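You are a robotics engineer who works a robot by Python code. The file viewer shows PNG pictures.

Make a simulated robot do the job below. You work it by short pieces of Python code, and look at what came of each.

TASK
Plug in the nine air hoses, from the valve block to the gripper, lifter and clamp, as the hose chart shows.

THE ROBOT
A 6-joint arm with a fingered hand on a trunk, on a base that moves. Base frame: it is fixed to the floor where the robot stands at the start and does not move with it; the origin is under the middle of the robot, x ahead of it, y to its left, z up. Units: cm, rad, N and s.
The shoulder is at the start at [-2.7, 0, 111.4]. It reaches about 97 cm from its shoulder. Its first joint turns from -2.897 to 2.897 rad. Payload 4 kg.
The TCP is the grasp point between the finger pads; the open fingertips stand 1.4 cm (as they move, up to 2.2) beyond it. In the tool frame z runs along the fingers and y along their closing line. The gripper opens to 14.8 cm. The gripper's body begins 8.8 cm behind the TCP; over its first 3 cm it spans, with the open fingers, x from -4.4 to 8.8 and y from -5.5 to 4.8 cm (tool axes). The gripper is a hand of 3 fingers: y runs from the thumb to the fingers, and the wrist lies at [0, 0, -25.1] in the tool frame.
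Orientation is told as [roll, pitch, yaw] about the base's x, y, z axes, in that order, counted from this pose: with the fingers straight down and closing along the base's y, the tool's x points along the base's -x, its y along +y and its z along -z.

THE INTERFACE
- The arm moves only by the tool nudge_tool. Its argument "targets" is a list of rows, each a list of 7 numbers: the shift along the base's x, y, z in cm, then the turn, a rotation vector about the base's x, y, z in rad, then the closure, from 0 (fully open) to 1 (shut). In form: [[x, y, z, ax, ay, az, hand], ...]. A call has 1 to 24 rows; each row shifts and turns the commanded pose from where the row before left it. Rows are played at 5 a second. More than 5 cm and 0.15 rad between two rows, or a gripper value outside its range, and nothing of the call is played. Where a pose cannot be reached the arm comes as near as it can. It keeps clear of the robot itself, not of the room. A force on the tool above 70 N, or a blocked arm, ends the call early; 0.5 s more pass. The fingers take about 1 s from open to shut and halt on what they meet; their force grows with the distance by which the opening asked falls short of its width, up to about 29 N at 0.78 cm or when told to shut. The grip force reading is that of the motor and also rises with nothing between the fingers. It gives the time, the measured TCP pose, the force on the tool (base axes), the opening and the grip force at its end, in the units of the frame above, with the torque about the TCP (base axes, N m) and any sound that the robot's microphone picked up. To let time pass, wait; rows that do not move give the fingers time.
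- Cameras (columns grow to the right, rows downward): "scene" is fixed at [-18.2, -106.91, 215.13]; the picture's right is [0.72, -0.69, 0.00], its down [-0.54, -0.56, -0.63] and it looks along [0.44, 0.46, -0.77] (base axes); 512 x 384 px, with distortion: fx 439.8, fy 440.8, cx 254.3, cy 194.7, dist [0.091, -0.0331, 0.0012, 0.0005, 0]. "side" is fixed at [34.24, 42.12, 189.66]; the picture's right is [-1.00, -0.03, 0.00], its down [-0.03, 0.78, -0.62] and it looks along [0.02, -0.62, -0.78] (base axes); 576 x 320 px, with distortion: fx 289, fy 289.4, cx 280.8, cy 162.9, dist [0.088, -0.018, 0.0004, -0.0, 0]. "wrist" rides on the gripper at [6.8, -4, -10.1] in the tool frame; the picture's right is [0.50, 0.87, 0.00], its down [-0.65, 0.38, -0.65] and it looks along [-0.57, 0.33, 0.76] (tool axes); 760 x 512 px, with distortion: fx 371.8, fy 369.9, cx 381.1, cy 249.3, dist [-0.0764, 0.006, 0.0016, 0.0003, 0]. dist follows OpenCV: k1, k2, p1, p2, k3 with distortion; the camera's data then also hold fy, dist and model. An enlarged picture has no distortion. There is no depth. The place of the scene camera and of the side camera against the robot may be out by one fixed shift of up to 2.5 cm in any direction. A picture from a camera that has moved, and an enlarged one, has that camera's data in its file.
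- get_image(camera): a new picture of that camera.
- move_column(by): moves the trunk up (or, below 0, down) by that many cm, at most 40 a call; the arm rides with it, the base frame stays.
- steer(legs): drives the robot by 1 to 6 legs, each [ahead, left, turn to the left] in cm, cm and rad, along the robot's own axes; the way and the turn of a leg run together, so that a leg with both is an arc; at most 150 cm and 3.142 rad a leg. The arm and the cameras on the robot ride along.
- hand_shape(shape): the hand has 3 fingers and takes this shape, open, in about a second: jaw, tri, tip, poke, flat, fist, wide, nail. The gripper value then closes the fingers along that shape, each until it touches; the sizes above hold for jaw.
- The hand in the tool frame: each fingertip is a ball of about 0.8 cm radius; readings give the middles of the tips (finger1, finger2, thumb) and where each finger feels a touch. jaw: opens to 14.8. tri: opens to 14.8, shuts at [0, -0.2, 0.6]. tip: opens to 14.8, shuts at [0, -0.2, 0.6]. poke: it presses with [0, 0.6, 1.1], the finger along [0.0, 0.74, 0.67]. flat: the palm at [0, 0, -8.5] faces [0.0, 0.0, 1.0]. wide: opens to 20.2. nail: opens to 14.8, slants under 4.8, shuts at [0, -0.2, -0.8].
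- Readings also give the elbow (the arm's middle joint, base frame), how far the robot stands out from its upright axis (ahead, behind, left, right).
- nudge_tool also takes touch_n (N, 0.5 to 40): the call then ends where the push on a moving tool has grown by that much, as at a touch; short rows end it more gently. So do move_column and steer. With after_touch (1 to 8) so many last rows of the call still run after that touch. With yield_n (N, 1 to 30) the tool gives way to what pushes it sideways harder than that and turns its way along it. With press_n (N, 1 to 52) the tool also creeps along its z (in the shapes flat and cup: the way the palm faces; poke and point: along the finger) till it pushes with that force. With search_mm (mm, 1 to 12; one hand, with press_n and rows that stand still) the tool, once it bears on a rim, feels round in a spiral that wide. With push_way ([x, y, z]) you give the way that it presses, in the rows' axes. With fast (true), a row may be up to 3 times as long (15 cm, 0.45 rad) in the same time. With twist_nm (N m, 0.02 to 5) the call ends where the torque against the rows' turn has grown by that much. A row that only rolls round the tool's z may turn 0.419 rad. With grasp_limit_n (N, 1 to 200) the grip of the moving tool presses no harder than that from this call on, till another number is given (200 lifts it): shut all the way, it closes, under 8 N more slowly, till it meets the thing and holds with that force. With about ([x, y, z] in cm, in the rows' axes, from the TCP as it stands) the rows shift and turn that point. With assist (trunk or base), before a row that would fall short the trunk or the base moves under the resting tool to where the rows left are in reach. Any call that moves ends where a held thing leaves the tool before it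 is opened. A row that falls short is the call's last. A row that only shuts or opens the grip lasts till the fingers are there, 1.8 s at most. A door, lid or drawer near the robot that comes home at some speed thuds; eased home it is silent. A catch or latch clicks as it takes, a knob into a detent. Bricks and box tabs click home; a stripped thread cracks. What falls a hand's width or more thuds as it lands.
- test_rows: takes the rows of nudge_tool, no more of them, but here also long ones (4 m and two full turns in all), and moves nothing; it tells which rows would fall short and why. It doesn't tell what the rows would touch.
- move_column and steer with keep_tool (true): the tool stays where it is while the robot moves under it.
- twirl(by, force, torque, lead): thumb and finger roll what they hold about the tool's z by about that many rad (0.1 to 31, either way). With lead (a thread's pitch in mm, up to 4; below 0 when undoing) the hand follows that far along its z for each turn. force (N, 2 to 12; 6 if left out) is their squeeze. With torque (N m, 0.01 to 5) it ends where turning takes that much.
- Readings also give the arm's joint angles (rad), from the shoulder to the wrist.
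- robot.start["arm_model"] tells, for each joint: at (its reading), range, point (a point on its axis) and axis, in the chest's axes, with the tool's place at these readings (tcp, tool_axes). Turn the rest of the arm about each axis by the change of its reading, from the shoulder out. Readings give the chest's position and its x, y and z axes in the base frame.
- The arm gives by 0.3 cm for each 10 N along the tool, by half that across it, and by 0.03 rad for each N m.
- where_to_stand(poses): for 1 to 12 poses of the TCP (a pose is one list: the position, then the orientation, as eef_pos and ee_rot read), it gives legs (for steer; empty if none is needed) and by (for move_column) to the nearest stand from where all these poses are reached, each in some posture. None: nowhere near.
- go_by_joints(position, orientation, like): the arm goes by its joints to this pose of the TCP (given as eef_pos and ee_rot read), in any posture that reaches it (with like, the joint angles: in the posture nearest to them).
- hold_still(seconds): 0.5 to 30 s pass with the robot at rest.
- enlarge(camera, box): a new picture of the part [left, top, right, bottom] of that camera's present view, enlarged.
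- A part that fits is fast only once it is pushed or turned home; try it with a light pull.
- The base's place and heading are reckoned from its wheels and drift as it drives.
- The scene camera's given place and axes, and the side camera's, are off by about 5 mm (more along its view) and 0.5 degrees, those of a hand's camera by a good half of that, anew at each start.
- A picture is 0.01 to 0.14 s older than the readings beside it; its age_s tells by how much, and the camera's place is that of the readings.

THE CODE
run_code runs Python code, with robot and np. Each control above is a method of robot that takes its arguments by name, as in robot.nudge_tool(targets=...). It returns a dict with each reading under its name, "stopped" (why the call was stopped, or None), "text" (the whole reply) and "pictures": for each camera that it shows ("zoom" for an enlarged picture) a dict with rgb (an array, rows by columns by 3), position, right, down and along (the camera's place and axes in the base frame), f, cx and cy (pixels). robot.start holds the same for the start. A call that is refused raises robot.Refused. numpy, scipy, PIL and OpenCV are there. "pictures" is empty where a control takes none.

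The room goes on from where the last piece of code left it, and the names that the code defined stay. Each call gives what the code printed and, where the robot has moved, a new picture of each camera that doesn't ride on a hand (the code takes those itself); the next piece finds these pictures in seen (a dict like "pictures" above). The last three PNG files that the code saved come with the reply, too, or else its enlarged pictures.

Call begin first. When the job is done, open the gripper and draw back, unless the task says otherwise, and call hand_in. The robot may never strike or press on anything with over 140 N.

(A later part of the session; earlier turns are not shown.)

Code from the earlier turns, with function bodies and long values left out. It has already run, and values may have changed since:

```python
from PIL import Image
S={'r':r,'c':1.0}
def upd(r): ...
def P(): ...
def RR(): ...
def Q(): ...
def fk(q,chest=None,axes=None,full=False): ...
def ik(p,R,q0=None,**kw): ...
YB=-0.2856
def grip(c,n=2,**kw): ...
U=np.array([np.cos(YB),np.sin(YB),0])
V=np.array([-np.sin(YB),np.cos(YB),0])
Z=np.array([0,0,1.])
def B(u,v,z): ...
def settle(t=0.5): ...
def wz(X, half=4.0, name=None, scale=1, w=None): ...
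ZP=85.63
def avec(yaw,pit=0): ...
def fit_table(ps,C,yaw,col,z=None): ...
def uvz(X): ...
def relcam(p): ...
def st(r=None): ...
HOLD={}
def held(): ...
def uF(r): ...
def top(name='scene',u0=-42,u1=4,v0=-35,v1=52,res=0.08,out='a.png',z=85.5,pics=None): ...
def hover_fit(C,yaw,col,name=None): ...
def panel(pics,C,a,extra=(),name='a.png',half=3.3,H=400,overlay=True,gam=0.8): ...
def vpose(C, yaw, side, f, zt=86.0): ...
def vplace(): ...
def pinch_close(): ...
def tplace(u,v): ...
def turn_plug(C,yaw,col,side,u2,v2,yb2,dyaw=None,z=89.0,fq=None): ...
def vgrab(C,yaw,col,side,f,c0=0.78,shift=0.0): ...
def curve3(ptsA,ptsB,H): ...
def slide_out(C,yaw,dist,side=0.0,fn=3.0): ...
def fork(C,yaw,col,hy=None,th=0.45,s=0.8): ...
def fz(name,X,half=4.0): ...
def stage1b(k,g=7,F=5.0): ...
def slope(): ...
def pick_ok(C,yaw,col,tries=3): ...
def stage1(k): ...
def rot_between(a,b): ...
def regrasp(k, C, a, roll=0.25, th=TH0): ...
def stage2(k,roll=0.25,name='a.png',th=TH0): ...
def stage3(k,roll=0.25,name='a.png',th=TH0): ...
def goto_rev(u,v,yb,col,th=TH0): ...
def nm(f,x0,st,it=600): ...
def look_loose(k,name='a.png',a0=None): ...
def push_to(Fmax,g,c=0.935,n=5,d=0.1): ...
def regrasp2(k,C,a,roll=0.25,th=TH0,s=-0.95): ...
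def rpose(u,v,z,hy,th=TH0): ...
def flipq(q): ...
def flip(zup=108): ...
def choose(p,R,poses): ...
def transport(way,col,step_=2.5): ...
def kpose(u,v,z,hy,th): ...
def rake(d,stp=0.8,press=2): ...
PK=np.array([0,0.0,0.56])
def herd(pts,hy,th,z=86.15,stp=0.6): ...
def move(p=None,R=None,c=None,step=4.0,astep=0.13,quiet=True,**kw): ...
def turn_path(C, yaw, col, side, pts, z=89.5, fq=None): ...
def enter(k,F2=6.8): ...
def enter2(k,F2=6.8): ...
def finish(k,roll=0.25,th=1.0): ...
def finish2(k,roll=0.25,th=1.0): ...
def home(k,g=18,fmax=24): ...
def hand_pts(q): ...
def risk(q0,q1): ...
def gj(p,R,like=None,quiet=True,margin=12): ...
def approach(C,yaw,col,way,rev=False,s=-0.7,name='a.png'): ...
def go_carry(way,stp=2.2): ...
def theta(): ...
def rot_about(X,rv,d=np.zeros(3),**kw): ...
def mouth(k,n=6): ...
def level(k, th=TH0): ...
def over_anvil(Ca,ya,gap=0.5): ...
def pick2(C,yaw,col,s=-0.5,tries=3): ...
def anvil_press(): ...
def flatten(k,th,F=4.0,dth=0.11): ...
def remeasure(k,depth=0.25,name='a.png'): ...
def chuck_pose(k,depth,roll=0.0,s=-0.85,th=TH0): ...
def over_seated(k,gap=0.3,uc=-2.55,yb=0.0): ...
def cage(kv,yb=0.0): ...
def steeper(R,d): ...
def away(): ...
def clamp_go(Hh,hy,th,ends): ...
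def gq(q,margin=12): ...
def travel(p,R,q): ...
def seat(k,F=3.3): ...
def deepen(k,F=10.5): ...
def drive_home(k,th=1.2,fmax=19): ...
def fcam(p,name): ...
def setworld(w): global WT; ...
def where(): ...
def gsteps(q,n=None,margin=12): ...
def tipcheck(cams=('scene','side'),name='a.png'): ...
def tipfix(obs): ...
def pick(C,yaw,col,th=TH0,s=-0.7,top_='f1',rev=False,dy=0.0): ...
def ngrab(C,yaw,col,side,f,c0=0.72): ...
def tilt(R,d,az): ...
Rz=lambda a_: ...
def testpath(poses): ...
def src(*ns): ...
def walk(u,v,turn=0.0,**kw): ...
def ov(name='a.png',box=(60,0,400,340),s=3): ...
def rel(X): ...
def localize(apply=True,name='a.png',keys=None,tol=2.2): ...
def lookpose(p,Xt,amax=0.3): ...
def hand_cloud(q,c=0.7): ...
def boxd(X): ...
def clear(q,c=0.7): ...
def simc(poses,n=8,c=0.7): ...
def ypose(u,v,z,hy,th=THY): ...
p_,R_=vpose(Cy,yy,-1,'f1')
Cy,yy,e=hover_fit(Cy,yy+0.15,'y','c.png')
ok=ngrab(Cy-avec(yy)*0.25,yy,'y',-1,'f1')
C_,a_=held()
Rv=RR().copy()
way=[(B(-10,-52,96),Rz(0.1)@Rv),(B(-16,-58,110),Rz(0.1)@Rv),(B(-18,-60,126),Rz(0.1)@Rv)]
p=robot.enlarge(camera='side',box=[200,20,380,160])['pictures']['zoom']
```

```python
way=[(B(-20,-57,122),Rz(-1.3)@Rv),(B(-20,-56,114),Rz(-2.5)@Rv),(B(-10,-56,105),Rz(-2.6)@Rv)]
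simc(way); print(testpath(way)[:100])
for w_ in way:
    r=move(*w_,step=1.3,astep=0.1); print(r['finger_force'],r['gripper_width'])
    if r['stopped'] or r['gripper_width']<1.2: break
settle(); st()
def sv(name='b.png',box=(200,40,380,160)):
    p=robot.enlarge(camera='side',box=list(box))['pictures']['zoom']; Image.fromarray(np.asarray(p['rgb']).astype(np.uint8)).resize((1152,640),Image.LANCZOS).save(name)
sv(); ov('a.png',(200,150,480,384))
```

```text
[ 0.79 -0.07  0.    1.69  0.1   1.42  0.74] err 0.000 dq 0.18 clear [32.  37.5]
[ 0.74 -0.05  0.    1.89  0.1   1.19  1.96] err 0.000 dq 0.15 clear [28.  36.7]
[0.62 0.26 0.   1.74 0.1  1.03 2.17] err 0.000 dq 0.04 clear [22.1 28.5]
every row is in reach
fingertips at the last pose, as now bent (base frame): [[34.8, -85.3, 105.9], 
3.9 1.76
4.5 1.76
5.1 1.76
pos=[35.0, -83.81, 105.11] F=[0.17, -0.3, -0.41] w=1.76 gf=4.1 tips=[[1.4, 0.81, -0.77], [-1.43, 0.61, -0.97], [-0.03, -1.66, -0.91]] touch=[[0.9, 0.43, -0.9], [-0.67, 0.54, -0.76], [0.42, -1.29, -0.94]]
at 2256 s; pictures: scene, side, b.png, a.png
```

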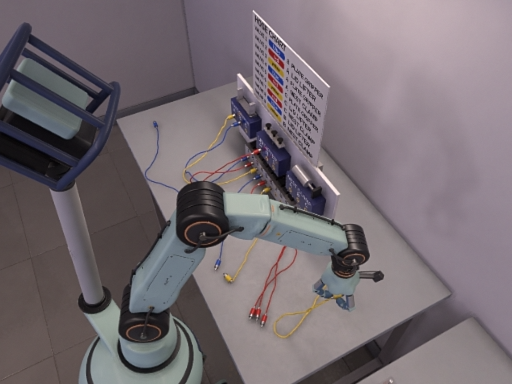

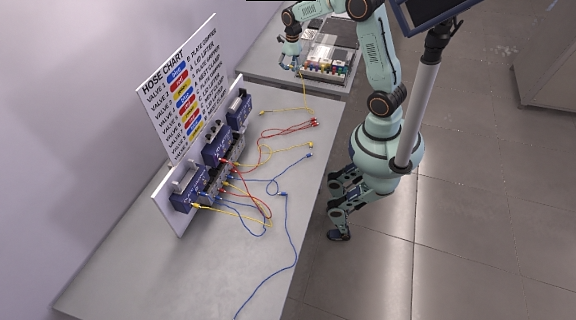

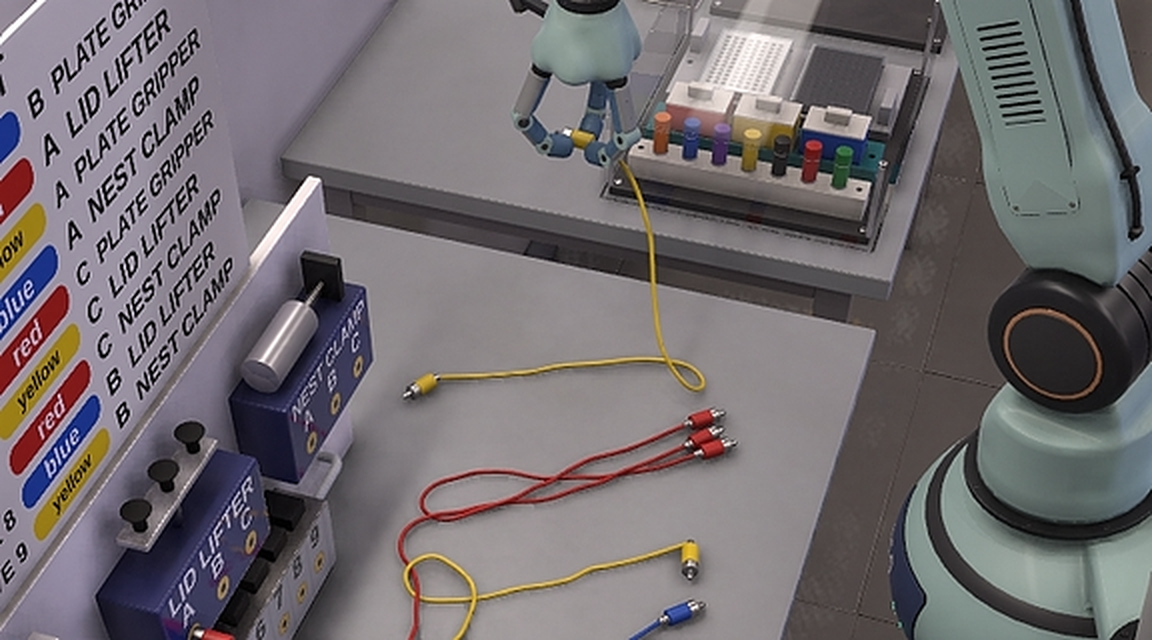

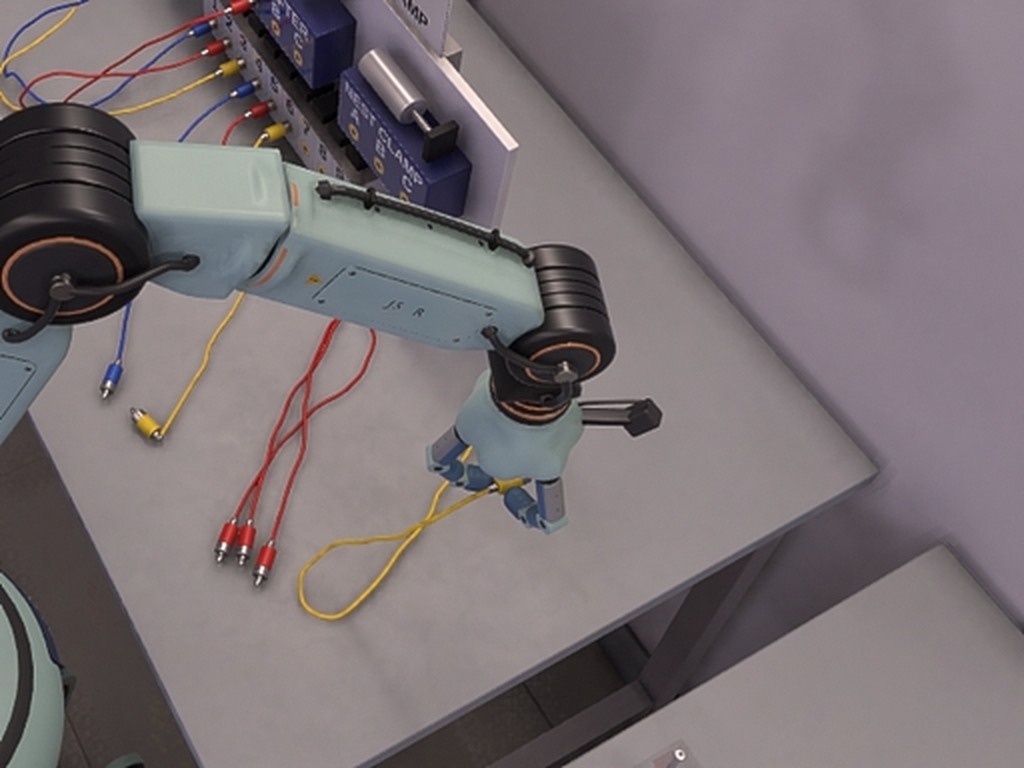

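```python
way=[(B(-10,-45,101),Rz(-2.2)@Rv),(B(-4,-39,93),Rz(-1.95)@Rv),(B(-3,-37.5,88.5),Rz(-1.95)@Rv)]
if simc(way,c=0.9):
  for w_ in way:
    r=move(*w_,step=1.3,astep=0.1); print(r['finger_force'],r['gripper_width'])
    if r['stopped'] or r['gripper_width']<1.2: break
settle(); st(); sv()
```

```text
[0.38 0.23 0.   1.89 0.07 0.89 2.02] err 0.000 dq 0.03 clear [12.6 18. ]
[0.23 0.48 0.   1.74 0.05 0.79 1.92] err 0.000 dq 0.03 clear [3.1 6.9]
[0.2  0.57 0.   1.71 0.04 0.72 1.96] err 0.000 dq 0.01 clear [1.5 3.6]
pos=[34.89, -83.76, 105.25] F=[0.11, 0.14, -0.07] w=1.76 gf=4.5 tips=[[1.4, 0.81, -0.77], [-1.43, 0.61, -0.97], [-0.03, -1.66, -0.91]] touch=[[0.94, 0.36, -0.94], [-0.67, 0.63, -0.73], [0.35, -1.24, -1.0]]
at 2257 s; pictures: scene, side, b.png
```

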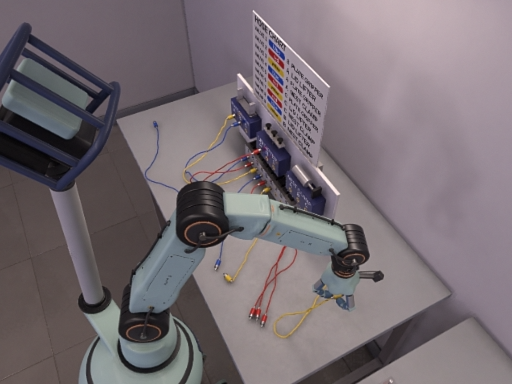

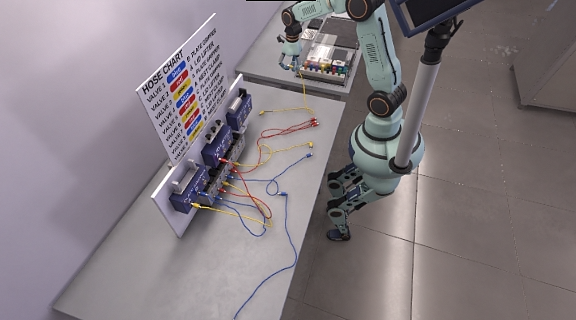

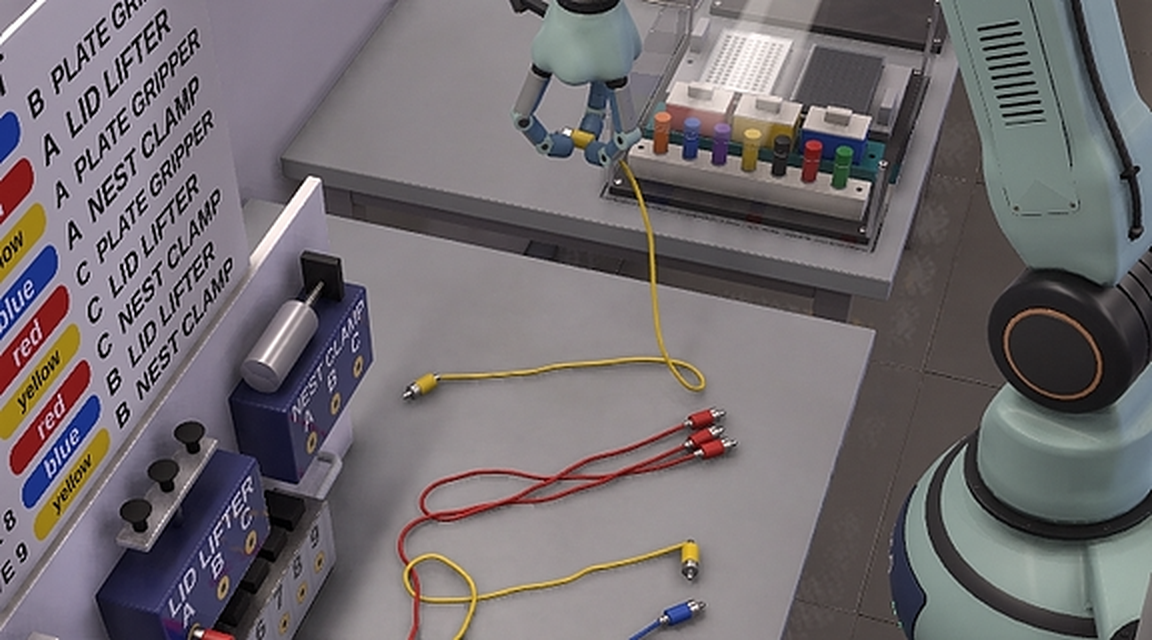

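```python
way=[(B(-11,-45,101),Rz(-2.2)@Rv),(B(-7,-40,93),Rz(-2.0)@Rv),(B(-6,-39,88.5),Rz(-2.0)@Rv)]
if simc(way,c=0.7):
  for w_ in way:
    r=move(*w_,step=1.3,astep=0.1); print(r['finger_force'],r['gripper_width'])
    if r['stopped'] or r['gripper_width']<1.2: break
settle(); st(); sv()
```

```text
[0.38 0.21 0.   1.92 0.07 0.88 2.02] err 0.000 dq 0.03 clear [13.1 18.5]
[0.25 0.41 0.   1.86 0.05 0.73 1.95] err 0.000 dq 0.03 clear [5.5 8.9]
[0.23 0.52 0.   1.83 0.05 0.65 1.97] err 0.000 dq 0.01 clear [4.1 6.2]
4.3 1.76
4.5 1.76
4.4 1.76
pos=[43.4, -68.76, 88.56] F=[0.15, 0.38, -0.02] w=1.76 gf=4.2 tips=[[1.4, 0.81, -0.77], [-1.43, 0.61, -0.97], [-0.03, -1.66, -0.91]] touch=[[0.95, 0.4, -0.93], [-0.72, 0.61, -0.8], [0.44, -1.29, -0.94]]
at 2263 s; pictures: scene, side, b.png
```

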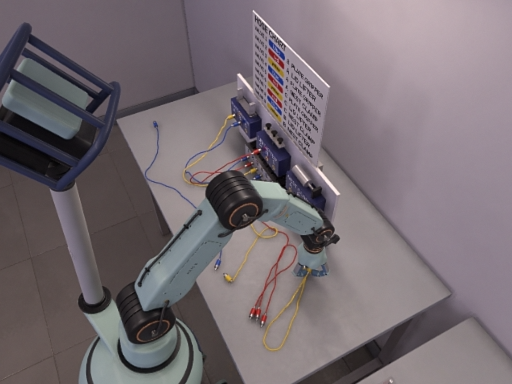

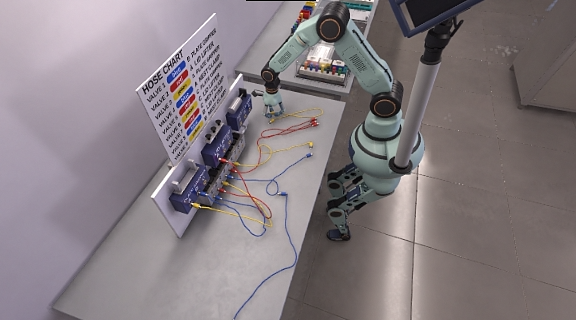

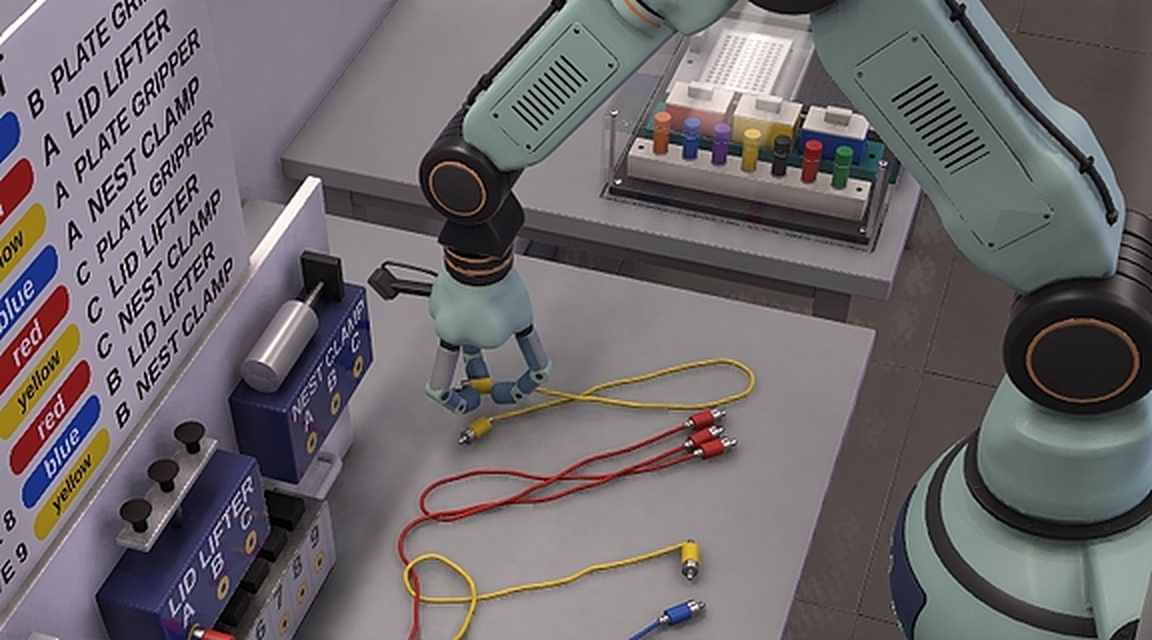

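```python
way=[(B(-3,-45,90),Rz(-2.3)@Rv),(B(3,-49,88),Rz(-2.3)@Rv)]
if simc(way,c=0.7):
  for w_ in way:
    r=move(*w_,step=1.3,astep=0.1); print(r['finger_force'],r['gripper_width'])
    if r['stopped'] or r['gripper_width']<1.2: break
settle(); st(); C_,a_=held(); panel([fz('side',C_,7),relcam(wz(C_,6))],C_,a_,name='a.png',half=6)
```

```text
[0.35 0.56 0.   1.7  0.07 0.75 2.14] err 0.000 dq 0.02 clear [5.  6.9]
[0.4  0.73 0.   1.42 0.07 0.86 2.09] err 0.000 dq 0.04 clear [ 8.4 10.4]
4.1 1.76
3.7 1.76
pos=[49.61, -80.39, 88.01] F=[0.01, 0.0, -0.31] w=1.76 gf=4.6 tips=[[1.4, 0.81, -0.77], [-1.43, 0.61, -0.97], [-0.03, -1.66, -0.91]] touch=[[0.86, 0.35, -0.94], [-0.68, 0.66, -0.88], [0.44, -1.28, -0.87]]
at 2267 s; pictures: scene, side, a.png
```

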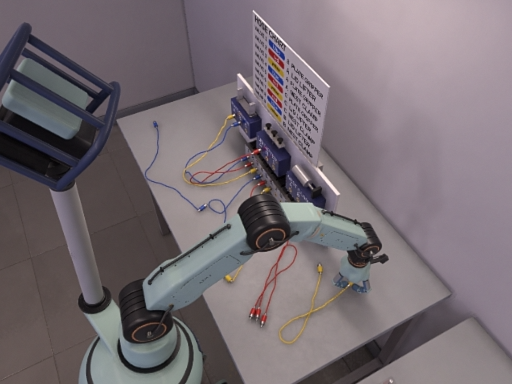

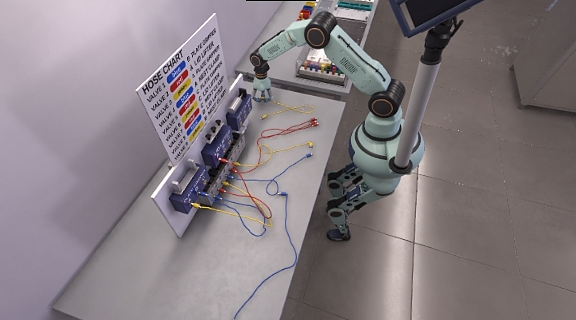

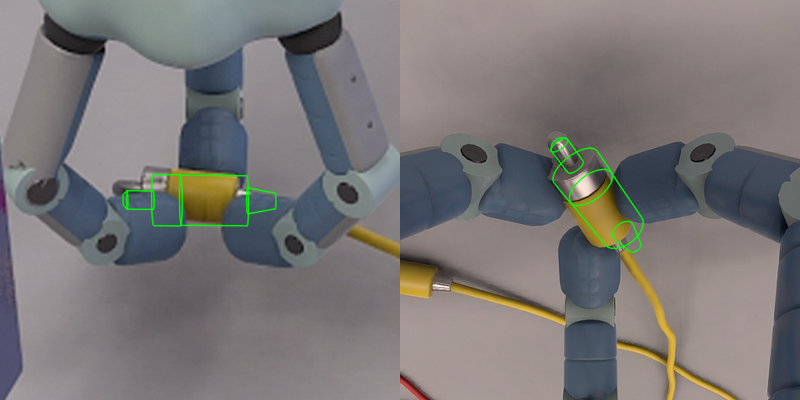

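```python
Cy,yy=vplace(); print(uvz(Cy),yy-YB)
move(P()+Z*10-U*6,step=3); move(B(-16,-45,112),Rz(1.0)@RR(),step=4)
r=walk(-66,-36); print(uvz(P()),Q())
pl=B(-18,-22,110); Rl=lookpose(pl,B(0,-14,96))
if Rl is not None:
    grip(0.2,1); move(pl,Rl,step=3); localize(name='c.png')
```

```text
down -0.10000000000000853
[  3.607 -49.06   85.63 ] 0.32008292999006926
None None
robot u -66.0 v -35.8 heading_b 0.241 [44.2, 28.6, 36.0, 26.0]
[-28.71  -42.026 112.22 ] [ 0.41  -0.037  0.     1.904  0.065  1.14   1.11 ]
(0.2, 0.5, np.float64(-1.1), np.float64(0.2546761956611967)) [ 0.005  0.185  0.     1.672  0.126  0.974 -0.662]
['NC', 'NB', 'NA', 'LC', 'V9', 'V8', 'V7'] shift uv [-0.1   0.05] turn -0.0007 dz 0.03 rms 0.010 cm
robot u -65.9 v -35.9 heading_b 0.242 [57.6, 28.5, 36.0, 26.0]
at 2283 s; pictures: scene, side, c.png
```

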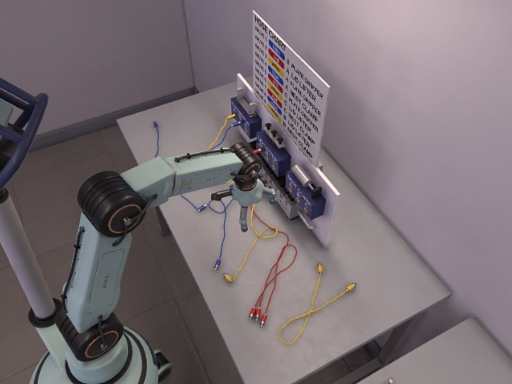

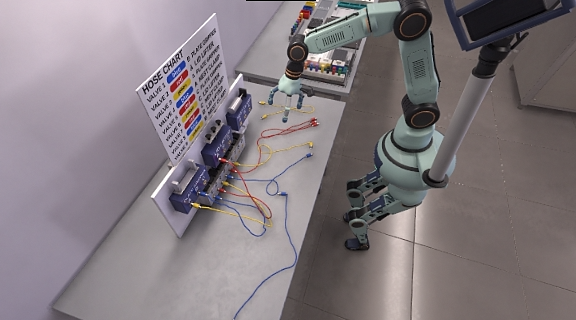

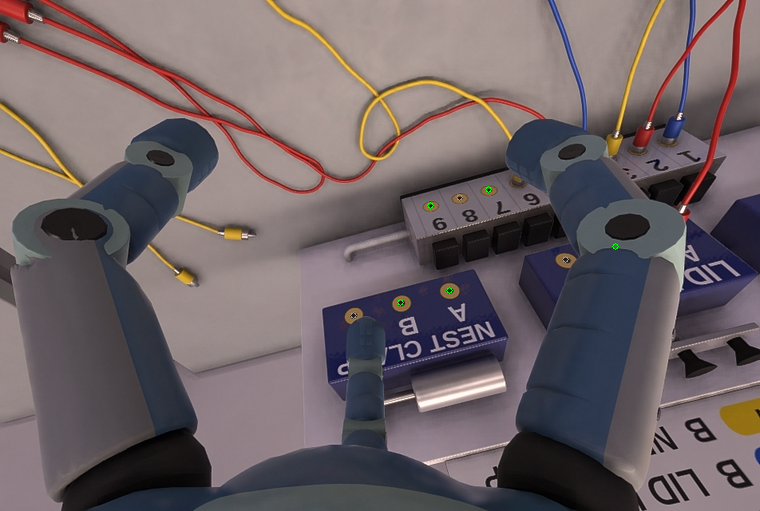

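```python
grip(0.0,1)
pl=B(-17,-33,95); Rl=RR().copy(); Rl=steeper(Rl,0.3); move(pl,Rl,step=3); settle()
def gsave(p,name,g=0.7):
    im=np.asarray(p['rgb']).astype(float); Image.fromarray((255*(im/255)**g).astype(np.uint8)).resize((1140,768),Image.LANCZOS).save(name)
gsave(wz(B(-9,-28,85),5.5),'a.png'); gsave(wz(B(-18,-36,85),6),'b.png'); gsave(wz(B(-9,-18,85),6),'c.png')
```

```text
at 2286 s; pictures: scene, side, a.png, b.png, c.png
```

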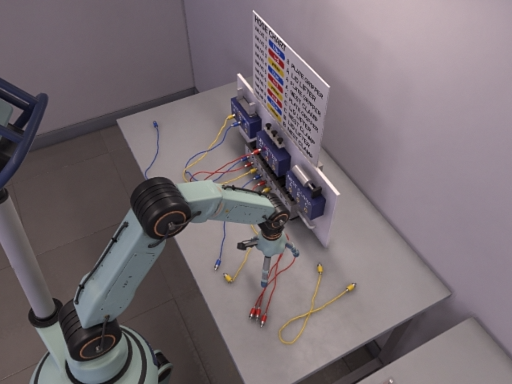

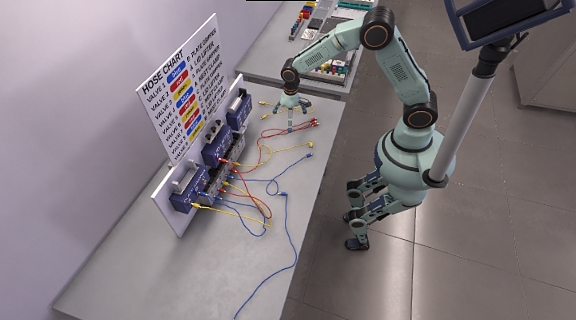

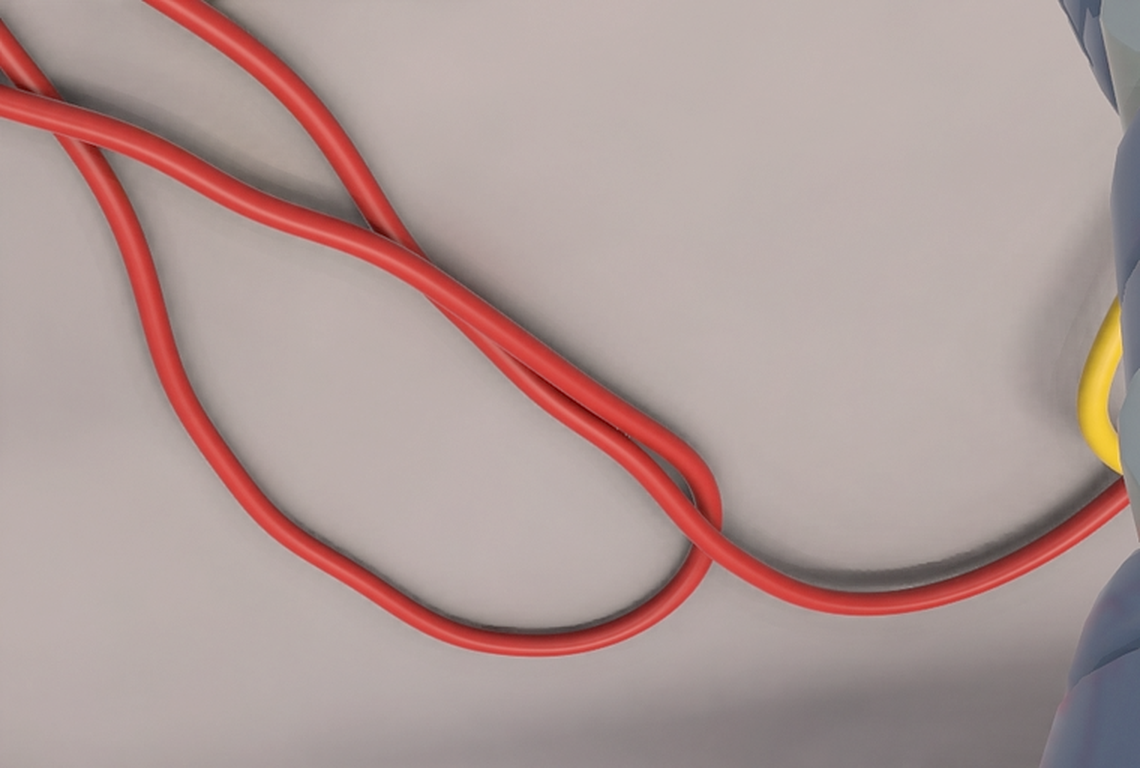

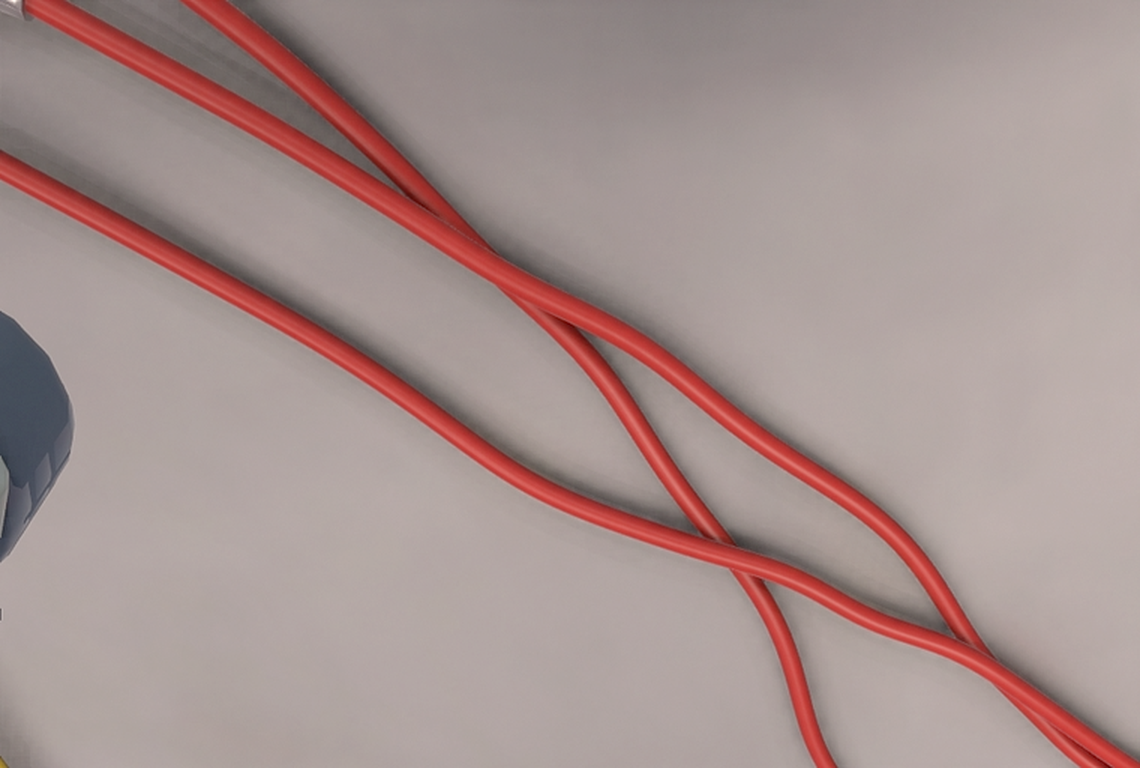

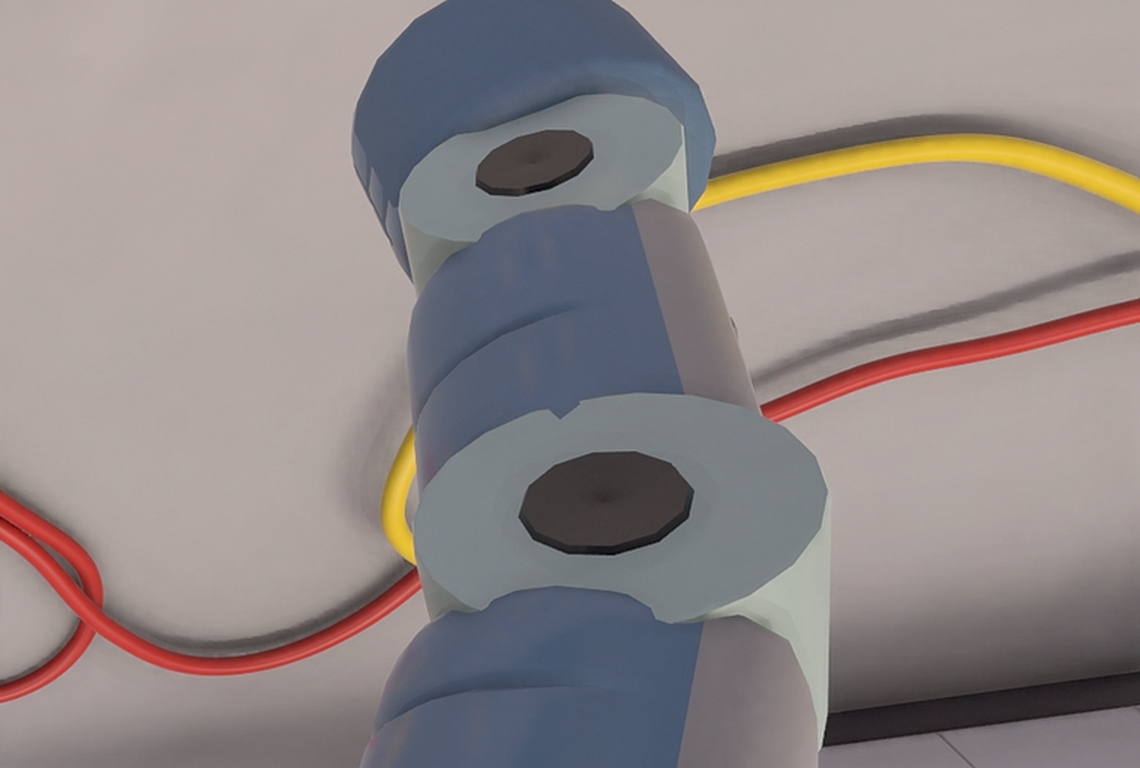

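```python
move(B(-27,-44,93),step=3); settle()
pz=wz(B(-26.5,-43.5,ZP),6)
top(u0=-36,u1=-16,v0=-56,v1=-32,res=0.025,out='a.png',z=85.63,pics=[pz])
print(PK, Q())
Cr=[fit_table([relcam(wz(B(u_,v_,ZP),3.2))],B(u_,v_,ZP),YB-2.3,'r') for u_,v_ in [(-25.7,-45.7)]]
print([(uvz(c_[0]),c_[1]-YB,c_[2]) for c_ in Cr])
```

```text
[0.   0.   0.56] [ 0.422  0.297  0.     2.084  0.098  0.632 -1.098]
[(array([-25.808, -45.635,  85.63 ]), np.float64(-2.3785997555682106), np.float64(0.47522483215233285))]
at 2288 s; pictures: scene, side, a.png
```

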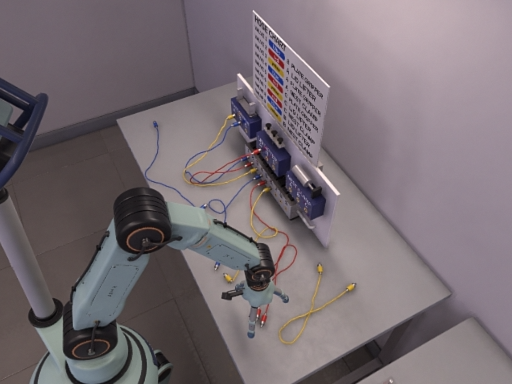

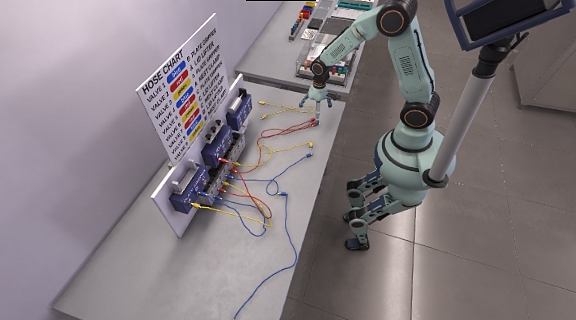

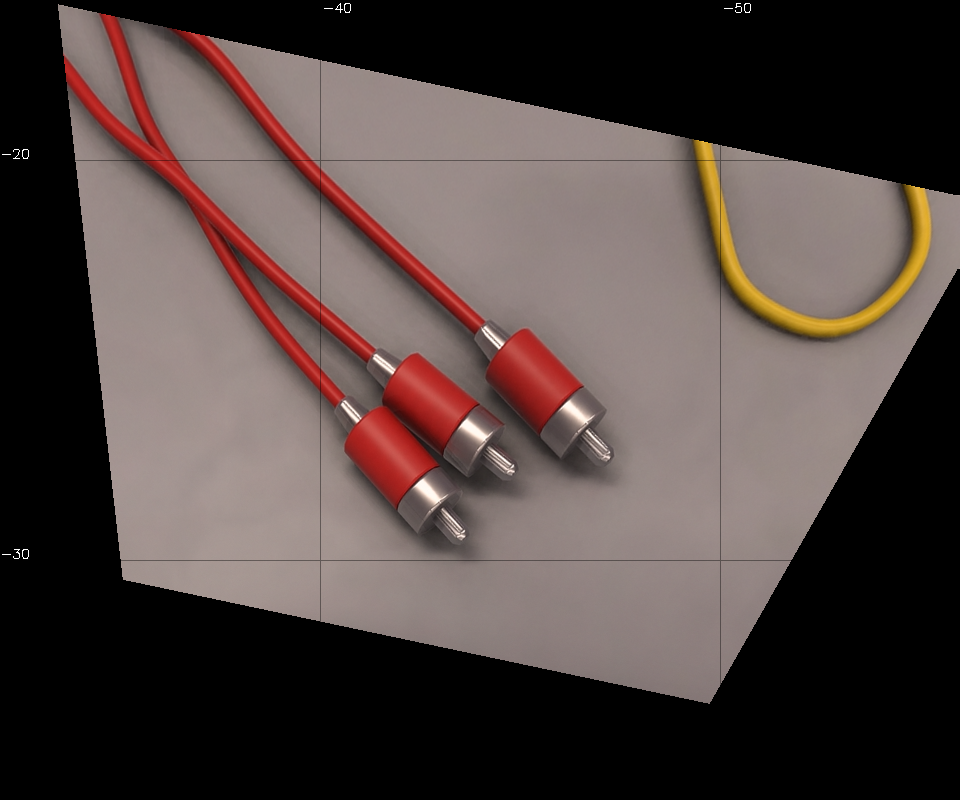

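```python
move(P()+Z*5,step=3); upd(robot.hand_shape(shape='poke')); S['c']=0.0; print(S['r']['fingertips'])
way=[kpose(-23.0,-41.0,95,0.8,0.35),kpose(-23.0,-41.0,86.2,0.8,0.35),kpose(-24.4,-46.5,86.2,0.8,0.35)]
if simc(way):
    move(*way[0],step=3)
    herd([(-23.0,-41.0),(-24.6,-42.9),(-25.9,-44.55),(-24.6,-46.3)],0.8,0.35,z=86.0,stp=0.5)
    move(P()+Z*4,step=3); settle()
    top('scene',-38,-14,-58,-30,0.03,'a.png',z=85.63)
```

```text
[[1.45, 0.8, -2.86], [-1.62, 0.95, -3.09], [0.02, 0.28, 0.56]]
[ 0.51  0.26  0.    2.13 -2.41 -0.58 -1.67] err 0.326 dq 1.87 clear [21.3 27.6]
[ 0.5   0.46  0.    2.15 -2.09 -0.43 -2.02] err 0.000 dq 0.05 clear [21.3 28.9]
[ 0.64  0.47  0.    2.13 -2.14 -0.49 -2.11] err 0.000 dq 0.02 clear [23.3 29.4]
at 2290 s; pictures: scene, side
```

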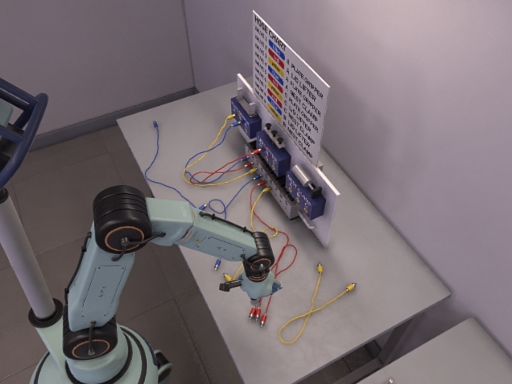

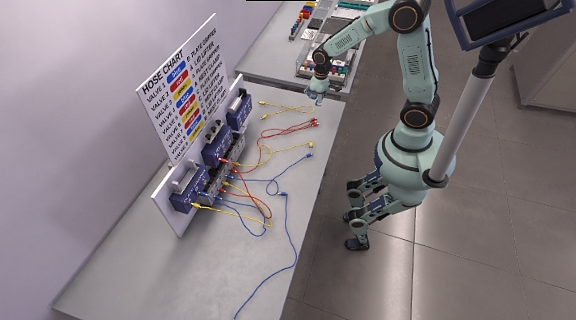

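```python
way=[(B(-24,-42,98),Rz(-1.5)@RR())]+way
if simc(way):
    move(*way[0],step=3); move(*way[1],step=3)
    herd([(-23.0,-41.0),(-24.6,-42.9),(-25.9,-44.55),(-24.6,-46.3)],0.8,0.35,z=86.0,stp=0.5)
    move(P()+Z*6+V*6,step=3); settle()
    top('scene',-38,-14,-58,-30,0.03,'a.png',z=85.63)
```

```text
[0.37 0.25 0.   1.96 0.07 0.8  0.48] err 0.000 dq 0.20 clear [21. 24.]
[0.51 0.26 0.   2.13 0.73 0.58 1.47] err 0.000 dq 0.13 clear [18.2 24.3]
[0.5  0.46 0.   2.15 1.05 0.43 1.12] err 0.000 dq 0.05 clear [21.3 28.9]
[0.64 0.47 0.   2.13 1.   0.49 1.03] err 0.000 dq 0.02 clear [23.3 29.4]
STOP stopped in row 8: the force on the tool changed by as much as was asked; the commanded pos [-23.168 -40.985  86.36 ] [0.234 0.274 1.   ]
touch going down
at 2303 s; pictures: scene, side, a.png
```

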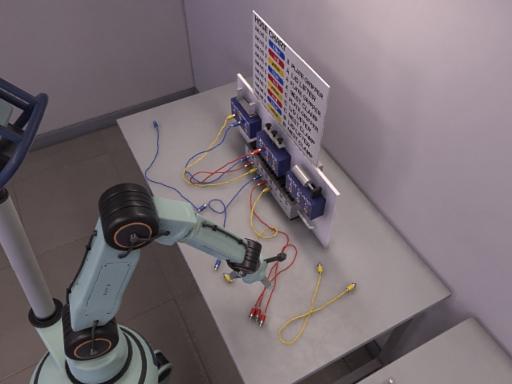

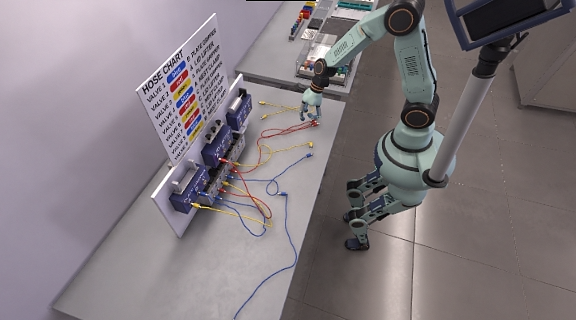

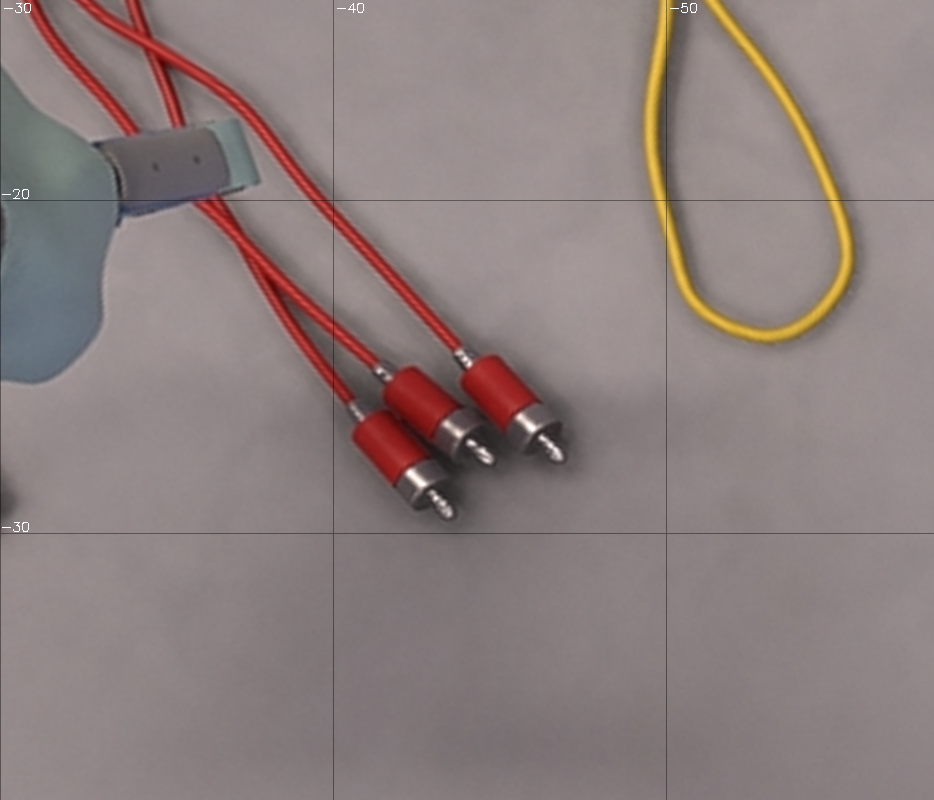

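```python
herd([(-23.0,-41.0),(-24.6,-42.8),(-25.9,-44.4),(-24.4,-46.3)],0.8,0.35,z=86.2,stp=0.5)
move(P()+Z*6+V*6,step=3); settle()
top('scene',-38,-14,-58,-30,0.03,'a.png',z=85.63)
```

```text
at 2313 s; pictures: scene, side, a.png
```

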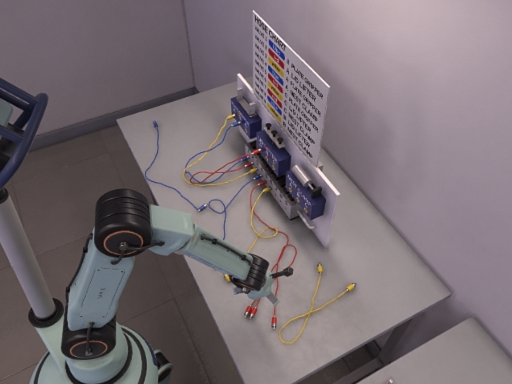

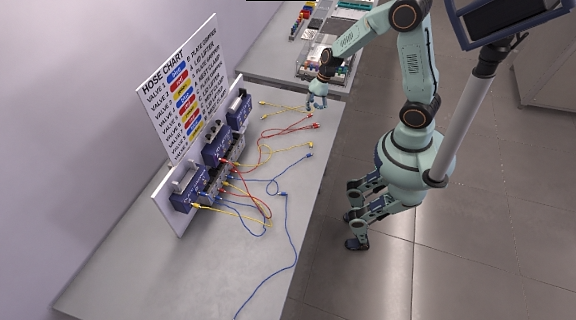

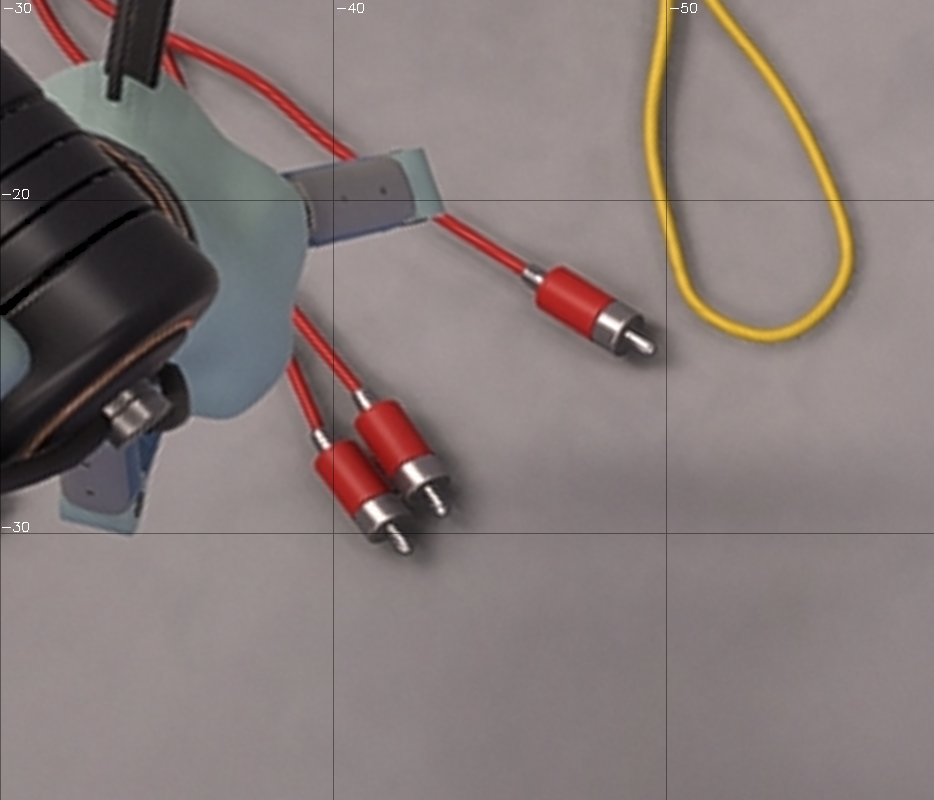

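```python
herd([(-25.4,-39.5),(-26.9,-39.6),(-28.3,-40.3),(-29.8,-38.8)],0.8,0.35,z=86.2,stp=0.5)
move(P()+Z*8+V*12+U*5,step=3); settle()
top('scene',-38,-14,-58,-25,0.035,'a.png',z=85.63)
```

```text
at 2324 s; pictures: scene, side, a.png
```

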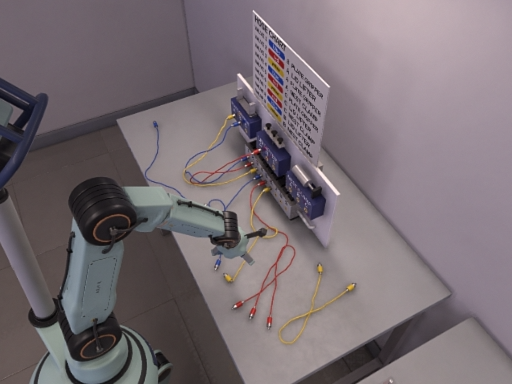

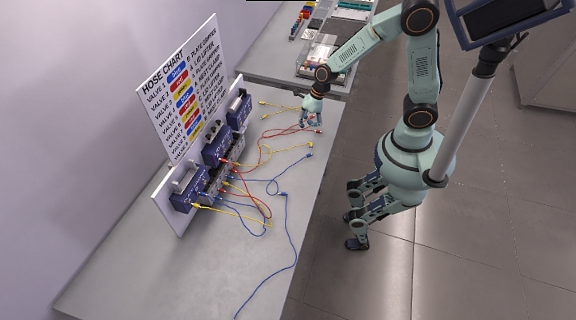

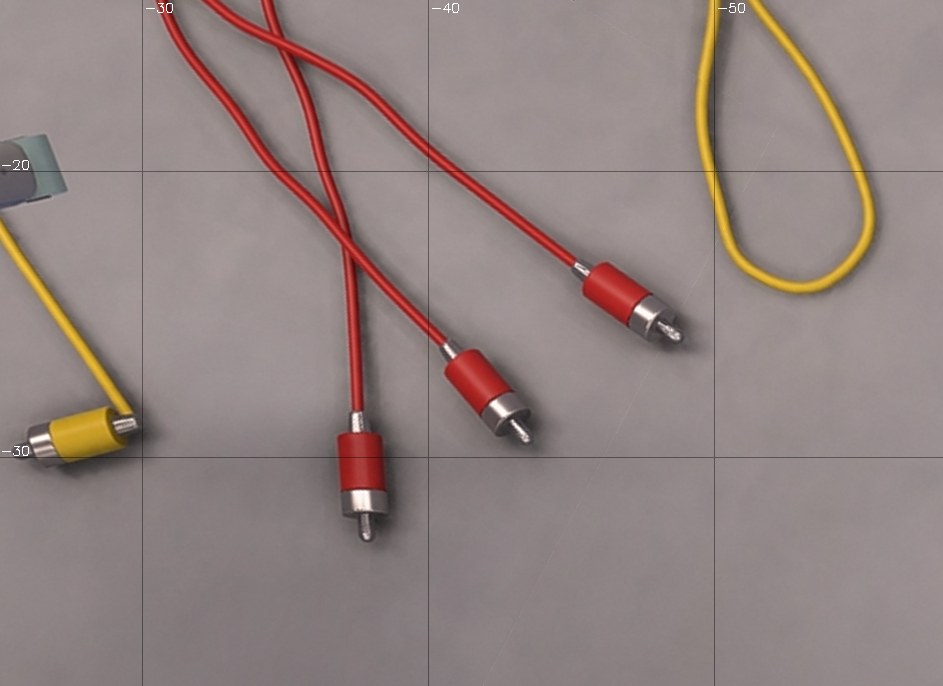

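```python
def nhover(C,yaw,col,dyaw=0.0,q6pref=None,sides=(1,-1),zh=9):
    best=None
    for side in sides:
        for f_n in ('f1','thumb','f2'):
            p_,R_=vpose(C,yaw,side,f_n); b=-np.arctan2(p_[1]-S['r']['chest position'][1],p_[0]-S['r']['chest position'][0])
            for r7 in (-2,0,2):
                q_,e=ik(p_+Z*zh,R_,[b,.4,0,1.9,0,.7,r7])
                if e>2e-3 or abs(q_[4])>0.8: continue
                m=max(abs(q_[6]),abs(q_[6]-dyaw)) if q6pref is None else abs(q_[6]-q6pref)
                if best is None or m<best[0]: best=(m,side,f_n,q_,p_,R_)
    m,side,f_n,q_,p_,R_=best; print('nail',side,f_n,np.round(q_,2))
    # straighten, then turn the right way round
    q0=Q(); n=int(np.ceil(abs(q_[6]-q0[6]+q_[4]-q0[4])/1.2))+1; zz=max(P()[2],p_[2]+zh); way=[]
    for t in np.linspace(0,1,n+1)[1:]:
        pp,Rr=fk(q0+(q_-q0)*t); pp=P()+(p_+Z*zh-P())*t; pp[2]=zz if t<1 else p_[2]+zh; way.append((pp,Rr if t<1 else R_))
    if not simc(way,n=5,c=0.55): raise RuntimeError('path')
    for w_ in way:
        r=move(*w_,step=4)
        if r['stopped']: raise RuntimeError('stopped')
    move(p_+Z*3.2,R_,c=0.55,step=2.5); C,yaw,e=hover_fit(C,yaw,col,'c.png')
    return C,yaw,e,side,f_n
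def ntake(C,yaw,col,side,f_n,back=0.25):
    ok=ngrab(C-avec(yaw)*back,yaw,col,side,f_n); HOLD['C']=HOLD['C']+HOLD['a']*back
    C_,a_=held(); panel([fz('scene',C_,5),fz('side',C_,5),relcam(wz(C_,4))],C_,a_,name='a.png',half=4,overlay=False); return ok
def ncarry(pts,stp=1.4):
    Rv_=HOLD['Rv']; way=[(B(u_,v_,z_)-Rz(t_)@Rv_@HOLD['C']*[1,1,0],Rz(t_)@Rv_) for u_,v_,z_,t_ in pts]
    if not simc(way,n=5,c=0.8): print('NOT MOVED'); return False
    for w_ in way:
        r=move(*w_,step=stp,astep=0.1); print(uF(r).round(1),r['finger_force'],r['gripper_width'],end=' | ')
        if r['stopped'] or r['gripper_width']<1.2 or np.linalg.norm(r['force'])>2.5: print('halt'); return False
    print(); return True
upd(robot.hand_shape(shape='nail')); S['c']=0.0; grip(0.55,1)
Ca,ya,e,side,f_n=nhover(B(-24.5,-46.9,ZP),YB-2.15,'r',dyaw=-1.2)
if e<0.3:
    ok=ntake(Ca,ya,'r',side,f_n); HOLD['Rv']=RR().copy(); print(ok)
```

```text
nail 1 f2 [ 0.48  0.3   0.    1.98  0.1   0.74 -0.78]
[0.25 0.13 0.   2.17 0.45 0.56 1.25] err 0.000 dq 0.14 clear [17.8 27.1]
[0.34 0.16 0.   2.11 0.33 0.64 0.57] err 0.000 dq 0.14 clear [18.6 26.9]
[ 0.42  0.2   0.    2.04  0.21  0.73 -0.1 ] err 0.000 dq 0.14 clear [19.6 26.9]
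[ 0.48  0.3   0.    1.98  0.1   0.74 -0.78] err 0.000 dq 0.14 clear [22.3 26.2]
plug uvz [-24.673 -47.189  85.63 ] yaw_b -2.19 err 0.026
touch [85.727 85.752 85.741] None
touch [85.721 85.78  85.779] [[2.06, 1.16, 0.01], [-2.13, 1.32, -0.05], None]
pos=[23.34, -70.85, 84.81] F=[-0.23, -0.02, 2.08] w=2.16 gf=3.2 tips=[[1.28, 0.7, -1.03], [-1.42, 0.87, -0.81], [0.01, -1.93, -0.84]] touch=[[0.91, 0.83, -1.0], [-1.01, 0.7, -0.79], [-0.02, -1.52, -0.71]]
[85.83  85.626 85.656]
pos=[23.3, -70.94, 87.33] F=[-0.04, 0.16, -0.15] w=2.11 gf=3.0 tips=[[1.46, 0.76, -0.96], [-1.38, 0.9, -0.86], [0.01, -1.93, -0.84]] touch=[None, [-0.92, 0.59, -0.94], [-0.27, -1.26, -0.93]]
True
at 2343 s; pictures: scene, side, c.png, a.png
```

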